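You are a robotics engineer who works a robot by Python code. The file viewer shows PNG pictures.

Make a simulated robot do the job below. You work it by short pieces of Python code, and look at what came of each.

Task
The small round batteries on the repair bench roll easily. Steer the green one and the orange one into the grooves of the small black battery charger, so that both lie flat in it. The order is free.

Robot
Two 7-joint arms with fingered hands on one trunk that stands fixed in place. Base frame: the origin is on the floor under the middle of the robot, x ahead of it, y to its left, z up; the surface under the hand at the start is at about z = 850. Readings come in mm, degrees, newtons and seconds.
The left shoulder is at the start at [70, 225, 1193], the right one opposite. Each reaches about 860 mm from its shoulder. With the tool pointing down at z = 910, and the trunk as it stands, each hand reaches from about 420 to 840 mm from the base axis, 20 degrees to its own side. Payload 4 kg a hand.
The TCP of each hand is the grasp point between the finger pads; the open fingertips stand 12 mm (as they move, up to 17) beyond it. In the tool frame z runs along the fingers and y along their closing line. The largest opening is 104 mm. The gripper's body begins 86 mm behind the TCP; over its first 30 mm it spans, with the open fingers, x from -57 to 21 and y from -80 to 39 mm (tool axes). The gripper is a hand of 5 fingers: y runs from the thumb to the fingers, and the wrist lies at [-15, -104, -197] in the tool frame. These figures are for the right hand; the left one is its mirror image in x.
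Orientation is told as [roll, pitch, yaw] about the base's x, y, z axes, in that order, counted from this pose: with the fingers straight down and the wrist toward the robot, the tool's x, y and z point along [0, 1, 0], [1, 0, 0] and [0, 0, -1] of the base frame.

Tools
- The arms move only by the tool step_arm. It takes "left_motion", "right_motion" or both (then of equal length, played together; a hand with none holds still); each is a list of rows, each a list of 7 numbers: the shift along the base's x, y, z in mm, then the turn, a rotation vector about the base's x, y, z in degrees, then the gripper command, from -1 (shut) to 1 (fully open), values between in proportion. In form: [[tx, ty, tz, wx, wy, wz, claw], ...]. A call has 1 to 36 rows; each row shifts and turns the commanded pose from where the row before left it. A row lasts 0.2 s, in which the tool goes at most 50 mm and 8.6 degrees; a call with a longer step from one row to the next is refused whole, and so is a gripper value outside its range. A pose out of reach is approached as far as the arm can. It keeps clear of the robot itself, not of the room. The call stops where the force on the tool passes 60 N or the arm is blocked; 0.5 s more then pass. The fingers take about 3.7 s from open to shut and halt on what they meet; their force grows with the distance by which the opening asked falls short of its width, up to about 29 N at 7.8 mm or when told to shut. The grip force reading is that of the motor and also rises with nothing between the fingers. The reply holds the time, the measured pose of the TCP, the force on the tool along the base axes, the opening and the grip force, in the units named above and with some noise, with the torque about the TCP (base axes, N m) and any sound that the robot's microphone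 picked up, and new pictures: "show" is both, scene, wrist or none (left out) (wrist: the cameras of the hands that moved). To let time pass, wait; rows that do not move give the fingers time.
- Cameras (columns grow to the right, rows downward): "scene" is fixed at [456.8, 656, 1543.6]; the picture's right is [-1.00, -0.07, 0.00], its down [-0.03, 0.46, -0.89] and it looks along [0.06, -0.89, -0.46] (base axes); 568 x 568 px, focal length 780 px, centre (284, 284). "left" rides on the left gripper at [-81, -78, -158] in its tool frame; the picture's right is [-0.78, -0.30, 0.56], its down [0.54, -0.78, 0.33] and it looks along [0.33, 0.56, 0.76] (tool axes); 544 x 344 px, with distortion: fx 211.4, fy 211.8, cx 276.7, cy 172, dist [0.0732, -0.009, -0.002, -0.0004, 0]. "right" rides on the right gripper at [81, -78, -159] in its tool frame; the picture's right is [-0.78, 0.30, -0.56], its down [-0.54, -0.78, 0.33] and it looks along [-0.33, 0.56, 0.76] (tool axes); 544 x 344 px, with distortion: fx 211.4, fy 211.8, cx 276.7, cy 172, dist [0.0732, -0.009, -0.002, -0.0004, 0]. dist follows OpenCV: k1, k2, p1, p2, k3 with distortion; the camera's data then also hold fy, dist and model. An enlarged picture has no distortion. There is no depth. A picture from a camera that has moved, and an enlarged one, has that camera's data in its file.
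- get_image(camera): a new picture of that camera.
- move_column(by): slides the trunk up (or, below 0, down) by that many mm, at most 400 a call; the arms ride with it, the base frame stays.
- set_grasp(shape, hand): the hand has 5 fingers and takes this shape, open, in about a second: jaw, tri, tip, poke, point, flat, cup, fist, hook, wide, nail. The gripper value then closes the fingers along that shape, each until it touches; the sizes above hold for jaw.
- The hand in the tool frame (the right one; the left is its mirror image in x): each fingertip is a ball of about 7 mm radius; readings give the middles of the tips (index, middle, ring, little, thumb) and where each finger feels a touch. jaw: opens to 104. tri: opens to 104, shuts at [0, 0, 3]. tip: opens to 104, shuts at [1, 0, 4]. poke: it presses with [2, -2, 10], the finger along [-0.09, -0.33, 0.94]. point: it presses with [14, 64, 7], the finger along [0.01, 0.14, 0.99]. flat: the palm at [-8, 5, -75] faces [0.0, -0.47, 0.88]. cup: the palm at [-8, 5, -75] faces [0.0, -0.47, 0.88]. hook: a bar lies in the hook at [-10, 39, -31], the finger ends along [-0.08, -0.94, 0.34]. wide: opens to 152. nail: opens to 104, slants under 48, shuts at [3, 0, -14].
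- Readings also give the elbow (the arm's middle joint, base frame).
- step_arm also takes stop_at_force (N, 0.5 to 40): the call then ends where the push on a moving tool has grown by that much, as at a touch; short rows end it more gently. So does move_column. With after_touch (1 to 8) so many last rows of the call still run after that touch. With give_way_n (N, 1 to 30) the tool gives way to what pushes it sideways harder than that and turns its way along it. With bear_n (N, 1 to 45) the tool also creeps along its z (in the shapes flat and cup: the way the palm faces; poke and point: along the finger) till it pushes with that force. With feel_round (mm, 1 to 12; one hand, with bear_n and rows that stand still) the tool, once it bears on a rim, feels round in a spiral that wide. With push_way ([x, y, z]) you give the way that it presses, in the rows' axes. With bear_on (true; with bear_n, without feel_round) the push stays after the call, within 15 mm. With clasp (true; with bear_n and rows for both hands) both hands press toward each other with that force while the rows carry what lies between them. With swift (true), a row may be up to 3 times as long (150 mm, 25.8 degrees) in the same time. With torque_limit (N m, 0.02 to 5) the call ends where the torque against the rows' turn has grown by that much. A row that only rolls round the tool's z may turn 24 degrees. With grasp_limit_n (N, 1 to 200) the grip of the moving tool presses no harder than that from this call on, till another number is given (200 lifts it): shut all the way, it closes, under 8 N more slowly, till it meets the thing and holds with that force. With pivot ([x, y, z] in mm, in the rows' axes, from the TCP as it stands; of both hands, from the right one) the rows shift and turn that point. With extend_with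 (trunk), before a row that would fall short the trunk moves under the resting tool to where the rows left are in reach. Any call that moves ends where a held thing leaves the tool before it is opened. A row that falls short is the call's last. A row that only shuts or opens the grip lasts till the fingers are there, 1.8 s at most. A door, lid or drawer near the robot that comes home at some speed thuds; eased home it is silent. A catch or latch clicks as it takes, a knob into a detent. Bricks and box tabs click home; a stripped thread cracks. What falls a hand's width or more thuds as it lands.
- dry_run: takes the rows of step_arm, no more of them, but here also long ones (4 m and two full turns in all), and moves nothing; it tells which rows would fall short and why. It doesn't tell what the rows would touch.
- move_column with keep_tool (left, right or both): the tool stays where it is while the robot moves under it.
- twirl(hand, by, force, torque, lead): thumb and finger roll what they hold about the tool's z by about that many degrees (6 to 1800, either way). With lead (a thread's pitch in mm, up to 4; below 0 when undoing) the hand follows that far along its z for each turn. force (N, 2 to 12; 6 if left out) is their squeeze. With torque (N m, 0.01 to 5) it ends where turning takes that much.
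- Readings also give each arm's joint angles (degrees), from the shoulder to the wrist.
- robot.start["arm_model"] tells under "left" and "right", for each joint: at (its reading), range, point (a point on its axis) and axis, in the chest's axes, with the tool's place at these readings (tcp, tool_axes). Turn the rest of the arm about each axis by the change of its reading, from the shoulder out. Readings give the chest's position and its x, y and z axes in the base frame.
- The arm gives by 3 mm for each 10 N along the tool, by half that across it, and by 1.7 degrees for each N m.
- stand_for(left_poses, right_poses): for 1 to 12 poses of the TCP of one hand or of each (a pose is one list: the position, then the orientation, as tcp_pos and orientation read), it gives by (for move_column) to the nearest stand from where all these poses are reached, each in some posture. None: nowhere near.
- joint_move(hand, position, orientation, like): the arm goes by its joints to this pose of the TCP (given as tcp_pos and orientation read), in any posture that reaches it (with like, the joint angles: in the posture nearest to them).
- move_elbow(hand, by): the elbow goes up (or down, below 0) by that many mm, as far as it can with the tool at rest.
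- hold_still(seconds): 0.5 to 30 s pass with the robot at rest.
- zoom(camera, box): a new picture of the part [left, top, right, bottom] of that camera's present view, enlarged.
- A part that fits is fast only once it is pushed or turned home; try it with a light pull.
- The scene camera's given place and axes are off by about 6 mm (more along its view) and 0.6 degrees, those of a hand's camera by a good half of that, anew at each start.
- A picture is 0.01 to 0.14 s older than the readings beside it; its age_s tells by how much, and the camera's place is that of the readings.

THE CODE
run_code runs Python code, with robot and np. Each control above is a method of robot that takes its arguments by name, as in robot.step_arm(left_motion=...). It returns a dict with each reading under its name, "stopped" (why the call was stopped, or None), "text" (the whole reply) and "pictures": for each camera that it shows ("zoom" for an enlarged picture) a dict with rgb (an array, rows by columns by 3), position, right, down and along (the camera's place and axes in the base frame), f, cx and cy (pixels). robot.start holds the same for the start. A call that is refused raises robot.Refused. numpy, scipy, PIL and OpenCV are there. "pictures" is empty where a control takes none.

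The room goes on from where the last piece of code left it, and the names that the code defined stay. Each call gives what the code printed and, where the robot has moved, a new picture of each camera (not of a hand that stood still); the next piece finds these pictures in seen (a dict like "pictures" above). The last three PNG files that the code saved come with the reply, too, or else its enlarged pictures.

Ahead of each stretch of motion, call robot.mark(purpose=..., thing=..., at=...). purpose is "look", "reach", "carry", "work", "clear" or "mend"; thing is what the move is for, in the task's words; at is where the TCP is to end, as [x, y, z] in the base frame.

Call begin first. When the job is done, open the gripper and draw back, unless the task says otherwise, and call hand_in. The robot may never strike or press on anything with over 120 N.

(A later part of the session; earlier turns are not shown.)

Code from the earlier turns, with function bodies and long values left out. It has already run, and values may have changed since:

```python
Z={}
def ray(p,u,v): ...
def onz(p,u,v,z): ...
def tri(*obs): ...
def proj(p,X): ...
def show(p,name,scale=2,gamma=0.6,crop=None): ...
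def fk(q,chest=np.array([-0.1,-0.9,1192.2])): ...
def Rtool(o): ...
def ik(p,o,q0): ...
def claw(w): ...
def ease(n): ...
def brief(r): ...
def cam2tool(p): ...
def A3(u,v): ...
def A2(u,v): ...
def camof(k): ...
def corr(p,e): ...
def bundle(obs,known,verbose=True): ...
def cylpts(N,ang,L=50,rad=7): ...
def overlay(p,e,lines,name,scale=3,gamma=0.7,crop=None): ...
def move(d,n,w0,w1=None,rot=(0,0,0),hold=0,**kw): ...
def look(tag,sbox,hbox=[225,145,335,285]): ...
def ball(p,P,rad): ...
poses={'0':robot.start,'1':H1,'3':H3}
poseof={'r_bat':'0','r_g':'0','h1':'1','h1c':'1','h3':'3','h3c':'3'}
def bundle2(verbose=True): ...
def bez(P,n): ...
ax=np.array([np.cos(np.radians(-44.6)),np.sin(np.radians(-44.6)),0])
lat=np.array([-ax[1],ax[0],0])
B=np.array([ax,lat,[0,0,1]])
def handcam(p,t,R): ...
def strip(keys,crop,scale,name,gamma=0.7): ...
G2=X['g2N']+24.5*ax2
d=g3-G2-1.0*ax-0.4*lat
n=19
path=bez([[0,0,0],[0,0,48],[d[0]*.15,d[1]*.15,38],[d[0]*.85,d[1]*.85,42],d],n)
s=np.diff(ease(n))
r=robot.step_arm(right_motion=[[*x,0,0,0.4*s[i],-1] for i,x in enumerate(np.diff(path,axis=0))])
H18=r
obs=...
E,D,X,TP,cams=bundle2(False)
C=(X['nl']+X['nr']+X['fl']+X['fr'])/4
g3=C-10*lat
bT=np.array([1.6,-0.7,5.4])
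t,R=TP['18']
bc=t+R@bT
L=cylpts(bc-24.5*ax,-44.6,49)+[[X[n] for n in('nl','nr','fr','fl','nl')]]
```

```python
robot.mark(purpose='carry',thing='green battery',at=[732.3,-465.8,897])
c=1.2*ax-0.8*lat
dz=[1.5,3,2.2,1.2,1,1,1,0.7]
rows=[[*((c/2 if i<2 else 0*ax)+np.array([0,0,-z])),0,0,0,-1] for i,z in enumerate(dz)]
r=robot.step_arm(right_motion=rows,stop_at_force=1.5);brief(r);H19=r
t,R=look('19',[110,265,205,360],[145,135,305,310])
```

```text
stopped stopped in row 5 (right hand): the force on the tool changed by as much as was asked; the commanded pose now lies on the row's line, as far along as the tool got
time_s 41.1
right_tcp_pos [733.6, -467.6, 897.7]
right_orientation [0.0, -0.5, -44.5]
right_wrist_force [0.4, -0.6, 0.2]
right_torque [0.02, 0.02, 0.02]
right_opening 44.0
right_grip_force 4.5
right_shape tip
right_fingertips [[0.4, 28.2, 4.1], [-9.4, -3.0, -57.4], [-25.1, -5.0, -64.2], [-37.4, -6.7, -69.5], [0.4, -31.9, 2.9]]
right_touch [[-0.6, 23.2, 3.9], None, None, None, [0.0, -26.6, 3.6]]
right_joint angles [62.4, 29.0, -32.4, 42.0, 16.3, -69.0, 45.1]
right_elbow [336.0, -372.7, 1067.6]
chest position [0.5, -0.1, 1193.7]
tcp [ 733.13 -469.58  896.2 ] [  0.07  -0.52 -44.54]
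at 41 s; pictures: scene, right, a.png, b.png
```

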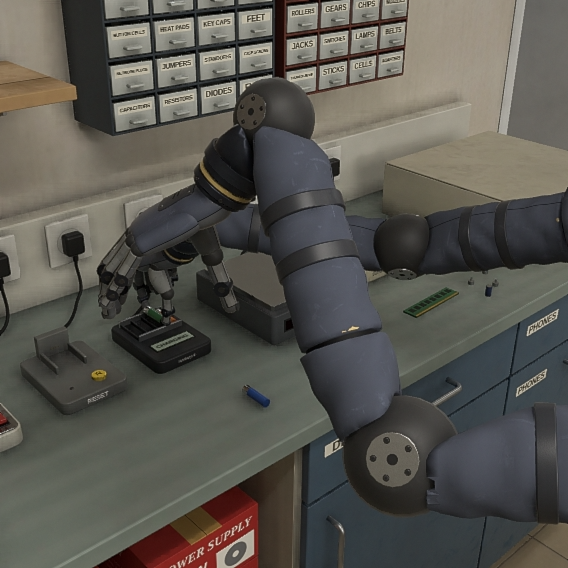

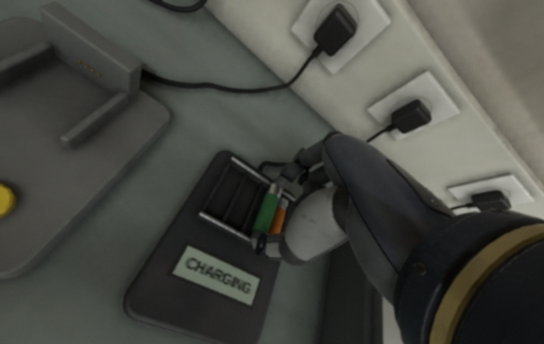

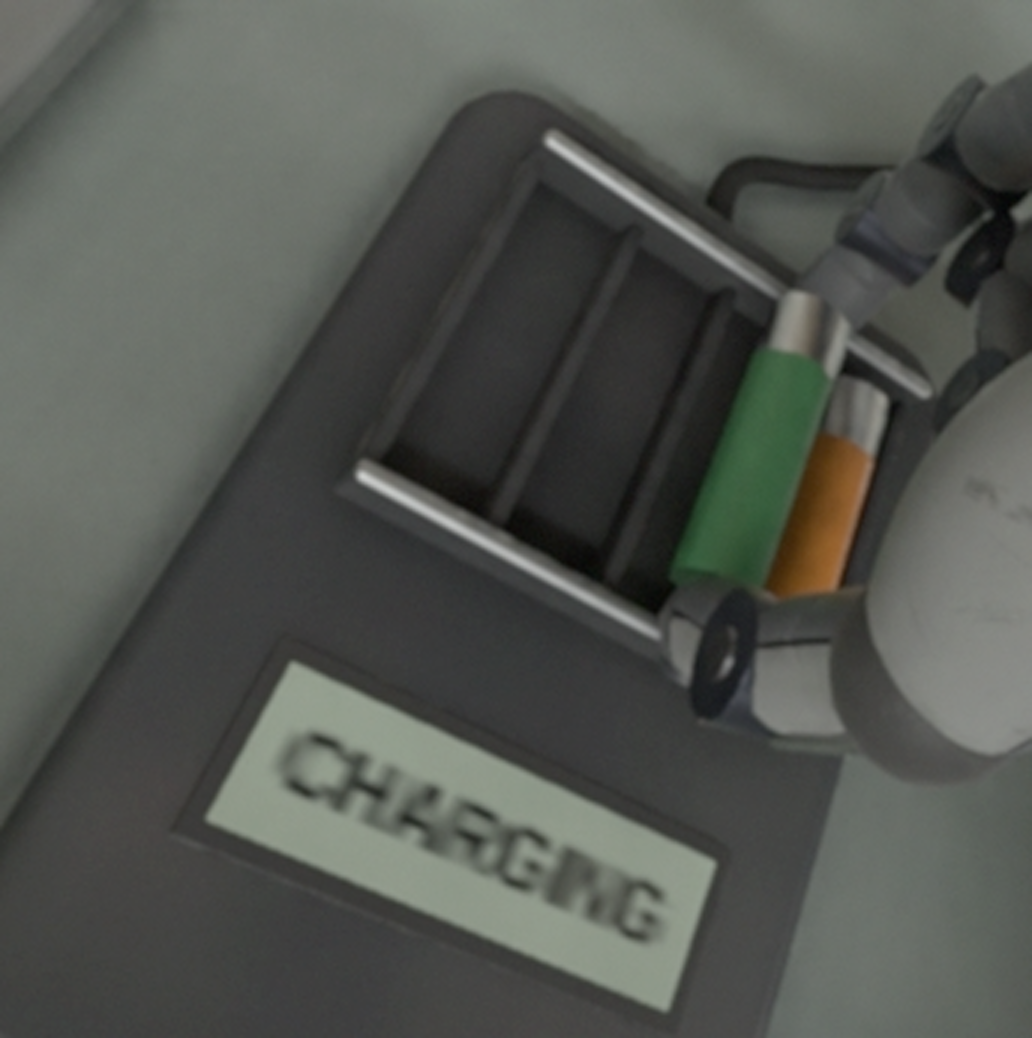

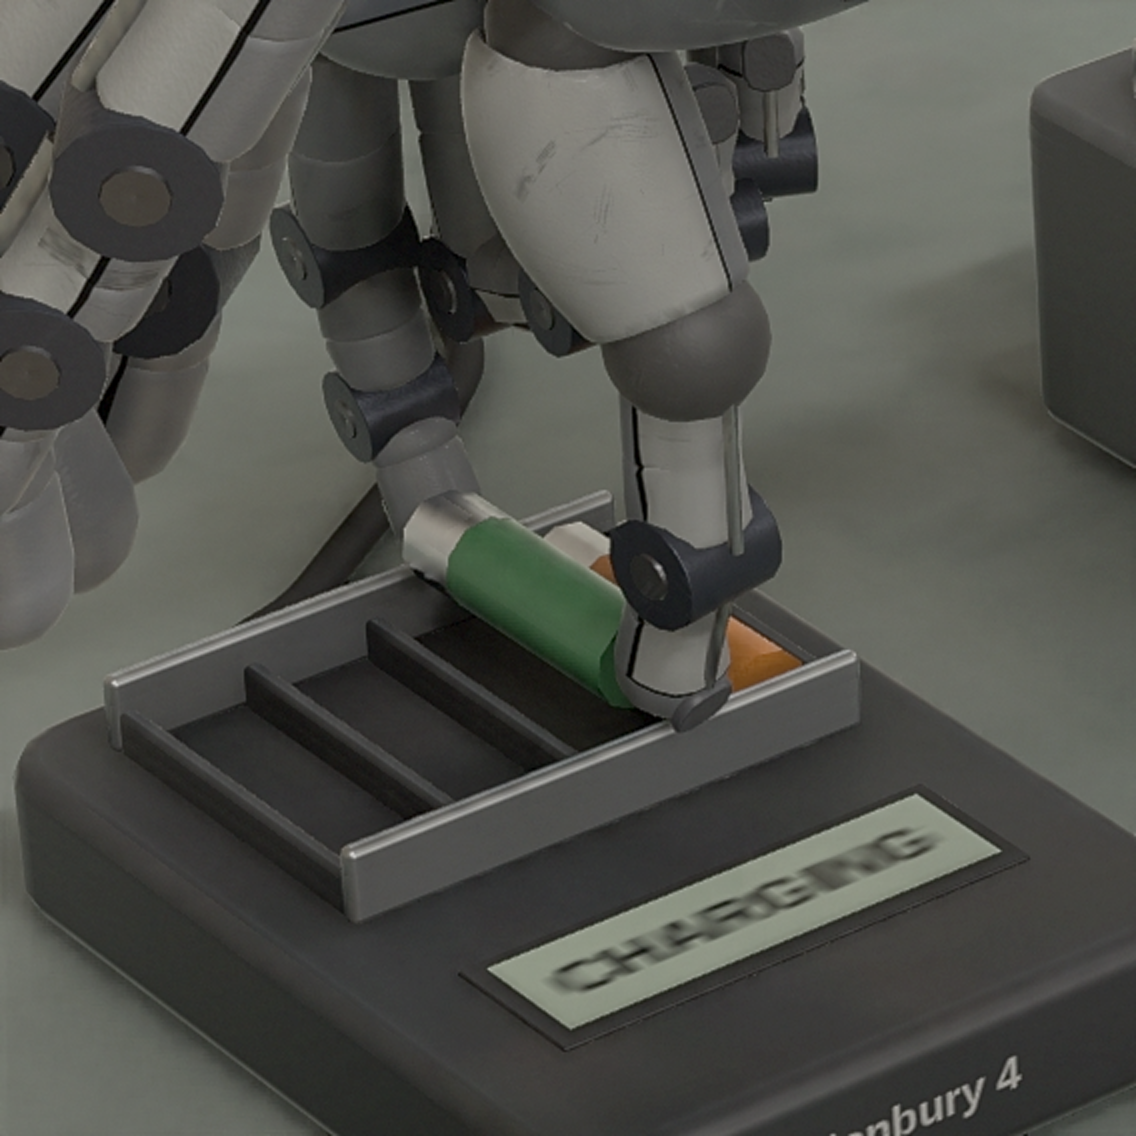

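```python
poses.update({'19':H19});poseof.update({'h19':'19'})
obs+=[('fl','h19',*A3(550,136)),('fr','h19',*A3(928,390)),('nl','h19',*A3(361,467)),('l1','h19',*A3(291,659)),('l2','h19',*A3(204,820)),('l3','h19',*A3(717,862)),
('r2','h19',*A3(636,229)),('r3','h19',*A3(728,291)),('t19','s19',*A2(673,666))]
E,D,X,TP,cams=bundle2(False)
C=(X['nl']+X['nr']+X['fl']+X['fr'])/4;g3=C-10*lat
t,R=TP['19'];bc=t+R@bT;print(B@(bc-g3),B@(X['i19']-g3),B@(X['t19']-g3))
```

```text
rms 0.18973309099621996 [(('t11', 's11'), array([-0.69,  0.23]))]
[ 1.48 -0.88  6.39] [30.37 -2.04  7.94] [-29.74  -2.13   8.62]
at 41 s; pictures: none, as the robot has not moved
```

```python
r=robot.step_arm(right_motion=[[*(-1.8*ax+0.7*lat+np.array([0,0,0.4])),0,0,0,-1]]);H20=r
dd=B@(np.array(r['right_tcp_pos'])-np.array(H19['right_tcp_pos']));print(dd)
Z['s20']=robot.zoom(camera='scene',box=[110,265,205,360])['pictures']['zoom']
if -4.5<dd[0]<0.5 and -1.5<dd[1]<3:
    robot.mark(purpose='clear',thing='green battery',at=[733,-465.8,898])
    r=robot.step_arm(right_motion=[[0,0,0,0,0,0,claw(60)]]);brief(r);H21=r
t,R=look('21',[110,265,205,360],[205,130,335,280]);strip(['s19','s20'],[170,200,440,400],3,'c.png')
```

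```text
[-1.9   0.93  0.9 ]
stopped None
time_s 43.2
right_tcp_pos [731.6, -467.4, 897.5]
right_orientation [0.0, -0.6, -44.5]
right_wrist_force [-0.3, 0.4, 0.1]
right_mean force [0.08, 0.14, 0.1]
right_torque [0.03, 0.0, -0.01]
right_opening 59.6
right_grip_force 0.1
right_shape tip
right_fingertips [[-0.1, 36.5, 3.3], [-8.8, -3.7, -46.9], [-25.5, -6.8, -56.1], [-36.0, -9.0, -63.8], [1.0, -38.3, 2.7]]
right_joint angles [61.8, 29.4, -32.3, 43.3, 16.2, -69.6, 45.5]
right_elbow [337.2, -376.2, 1072.7]
chest position [0.6, -0.2, 1193.7]
tcp [ 731.78 -467.37  896.95] [  0.09  -0.65 -44.51]
at 43 s; pictures: scene, right, a.png, b.png, c.png
```

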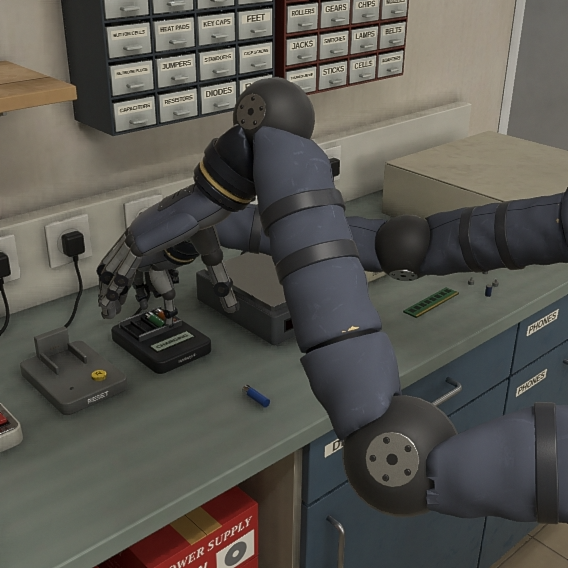

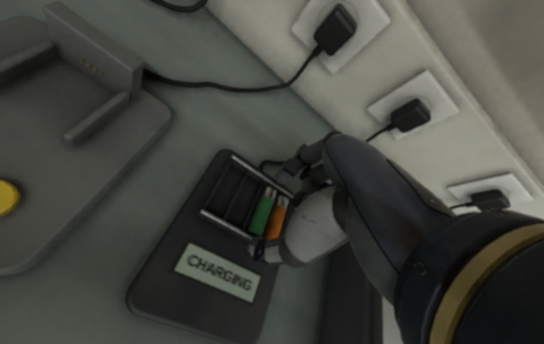

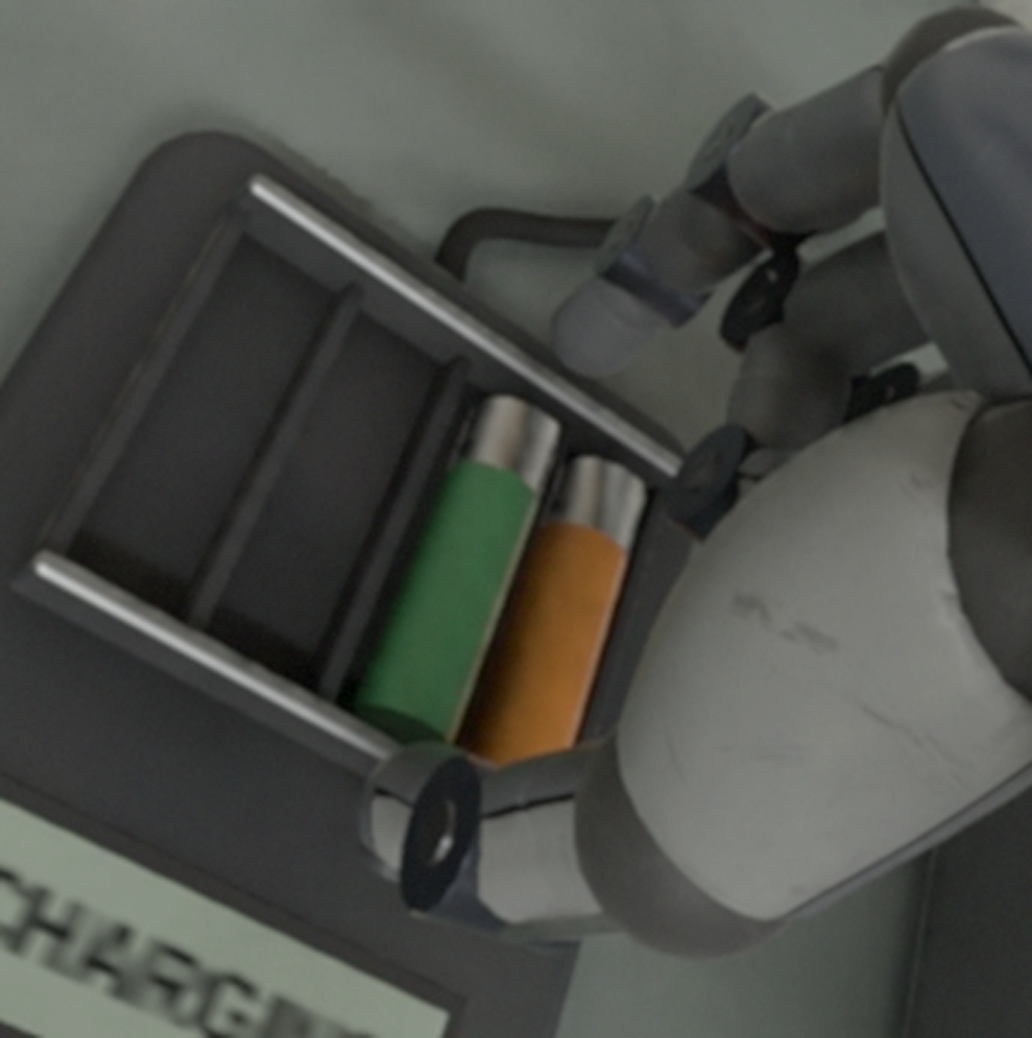

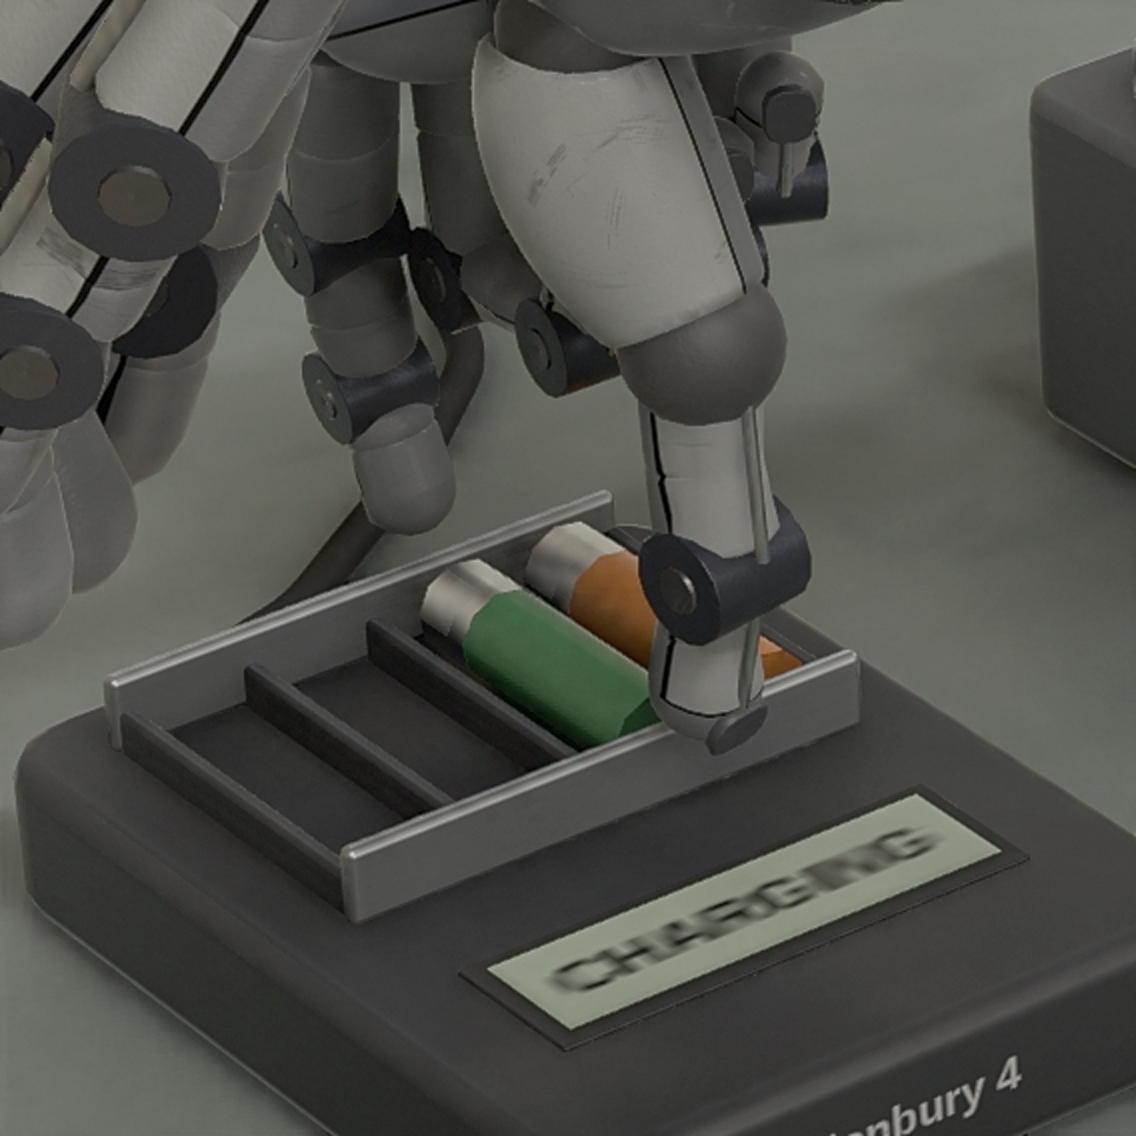

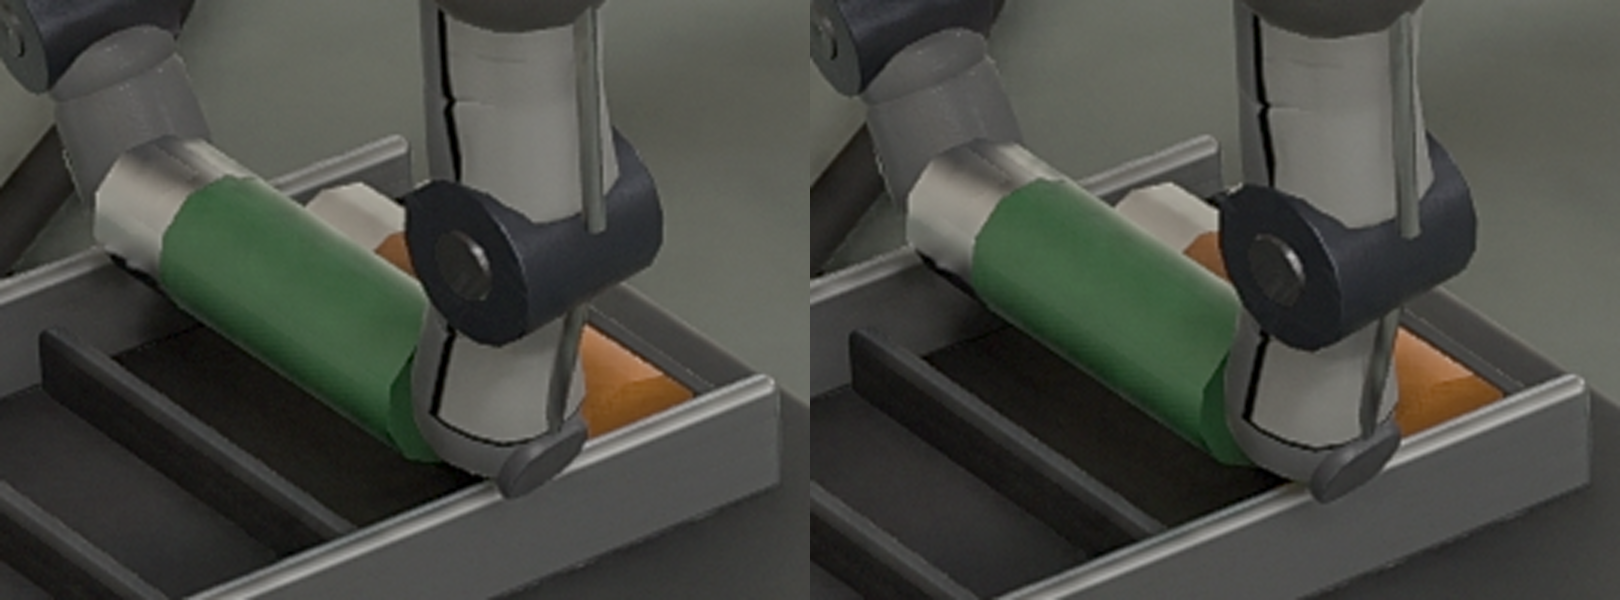

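```python
d=-110*ax-25*lat+np.array([0,0,115.]);n=10
path=bez([[0,0,0],[0,0,55],d],n);end=np.array(H21['right_tcp_pos'])+d
robot.mark(purpose='clear',thing='green battery',at=[float(v) for v in end])
r=robot.step_arm(right_motion=[[*x,0,0,0,claw(60+44*min(1,(i+1)/9))] for i,x in enumerate(np.diff(path,axis=0))]);brief(r)
Z['s22']=robot.zoom(camera='scene',box=[110,285,205,380])['pictures']['zoom'];sc=corr(Z['s22'],E[0])
L=[]
for l in(-11,-30): L+=cylpts(C+l*lat-25*ax+np.array([0,0,-4.0]),-44.6,49)
overlay(sc,np.zeros(6),L,'a.png',4,crop=[160,100,450,300]);show(Z['s22'],'b.png',2,0.7)
Z['h22']=robot.zoom(camera='right',box=[150,95,260,205])['pictures']['zoom'];show(Z['h22'],'c.png',3,0.7,[100,0,444,346])
```

```text
stopped None
time_s 45.7
right_tcp_pos [636.8, -406.9, 1013.5]
right_orientation [0.0, -0.6, -44.5]
right_wrist_force [0.6, -0.1, -0.1]
right_torque [-0.05, -0.01, 0.01]
right_opening 98.4
right_grip_force 0.1
right_shape tip
right_fingertips [[-0.5, 57.9, 0.6], [-8.8, -3.7, -46.9], [-24.9, -6.6, -54.9], [-36.0, -7.9, -61.9], [-0.1, -59.3, 1.8]]
right_joint angles [54.3, 39.0, -26.8, 86.5, 20.1, -102.1, 52.4]
right_elbow [292.2, -426.7, 1053.2]
chest position [0.7, -0.3, 1193.7]
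at 46 s; pictures: scene, right, a.png, b.png, c.png
```

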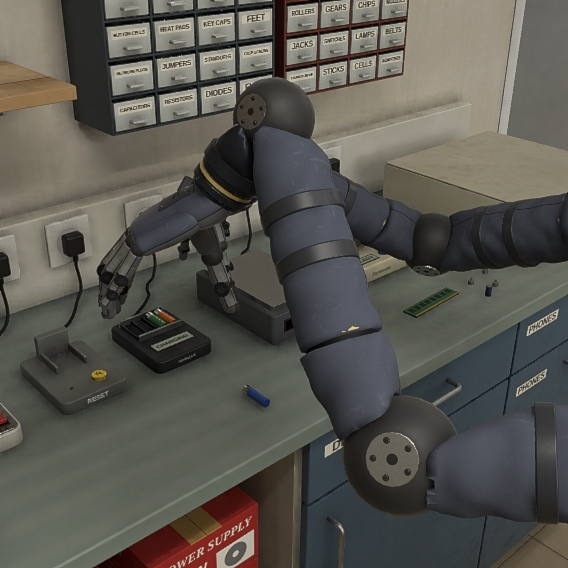

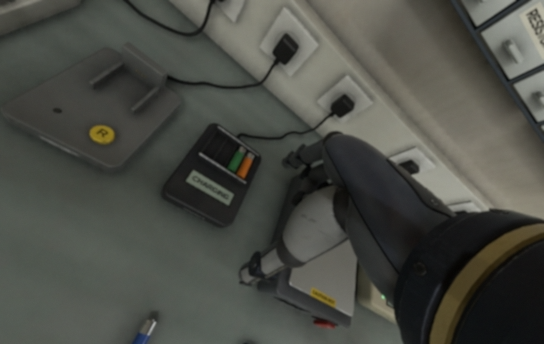

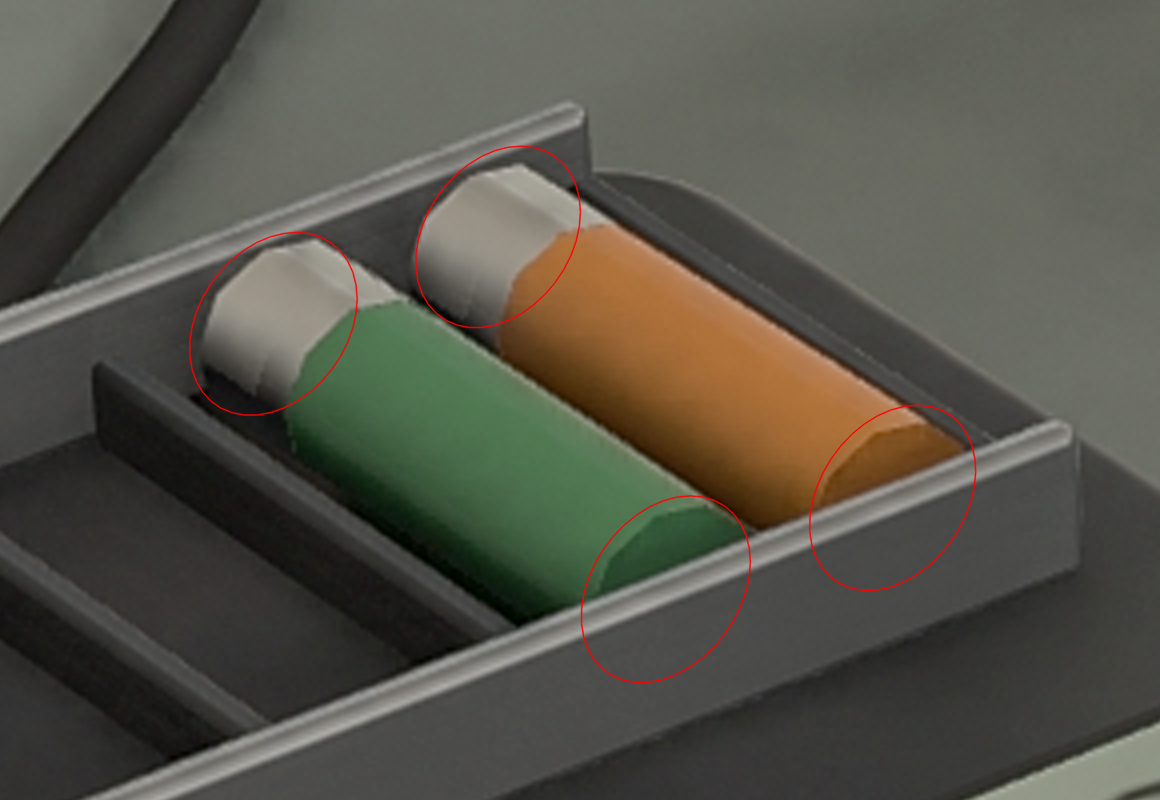

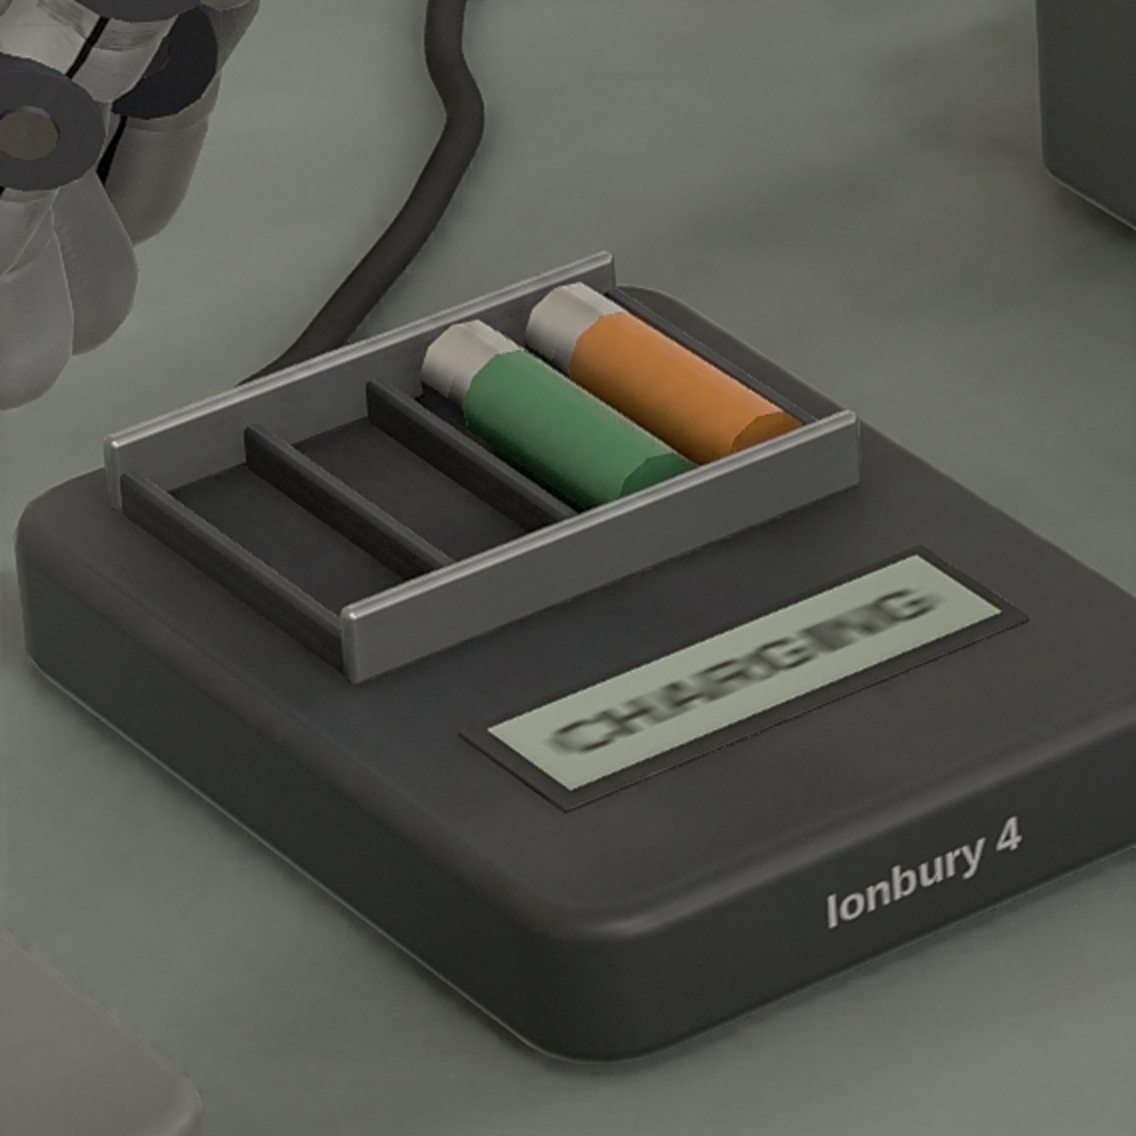

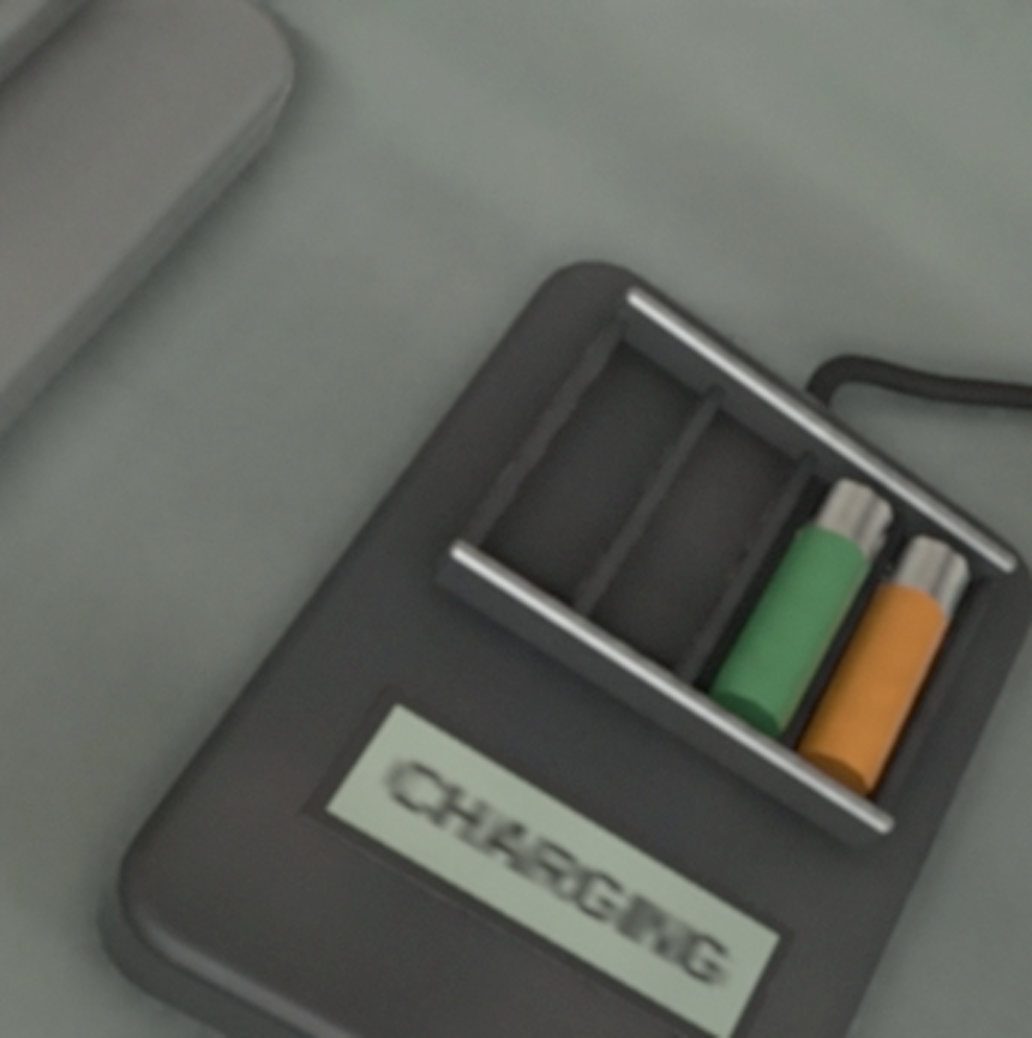

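Request:
hand_in()

```text
Handed in.
```

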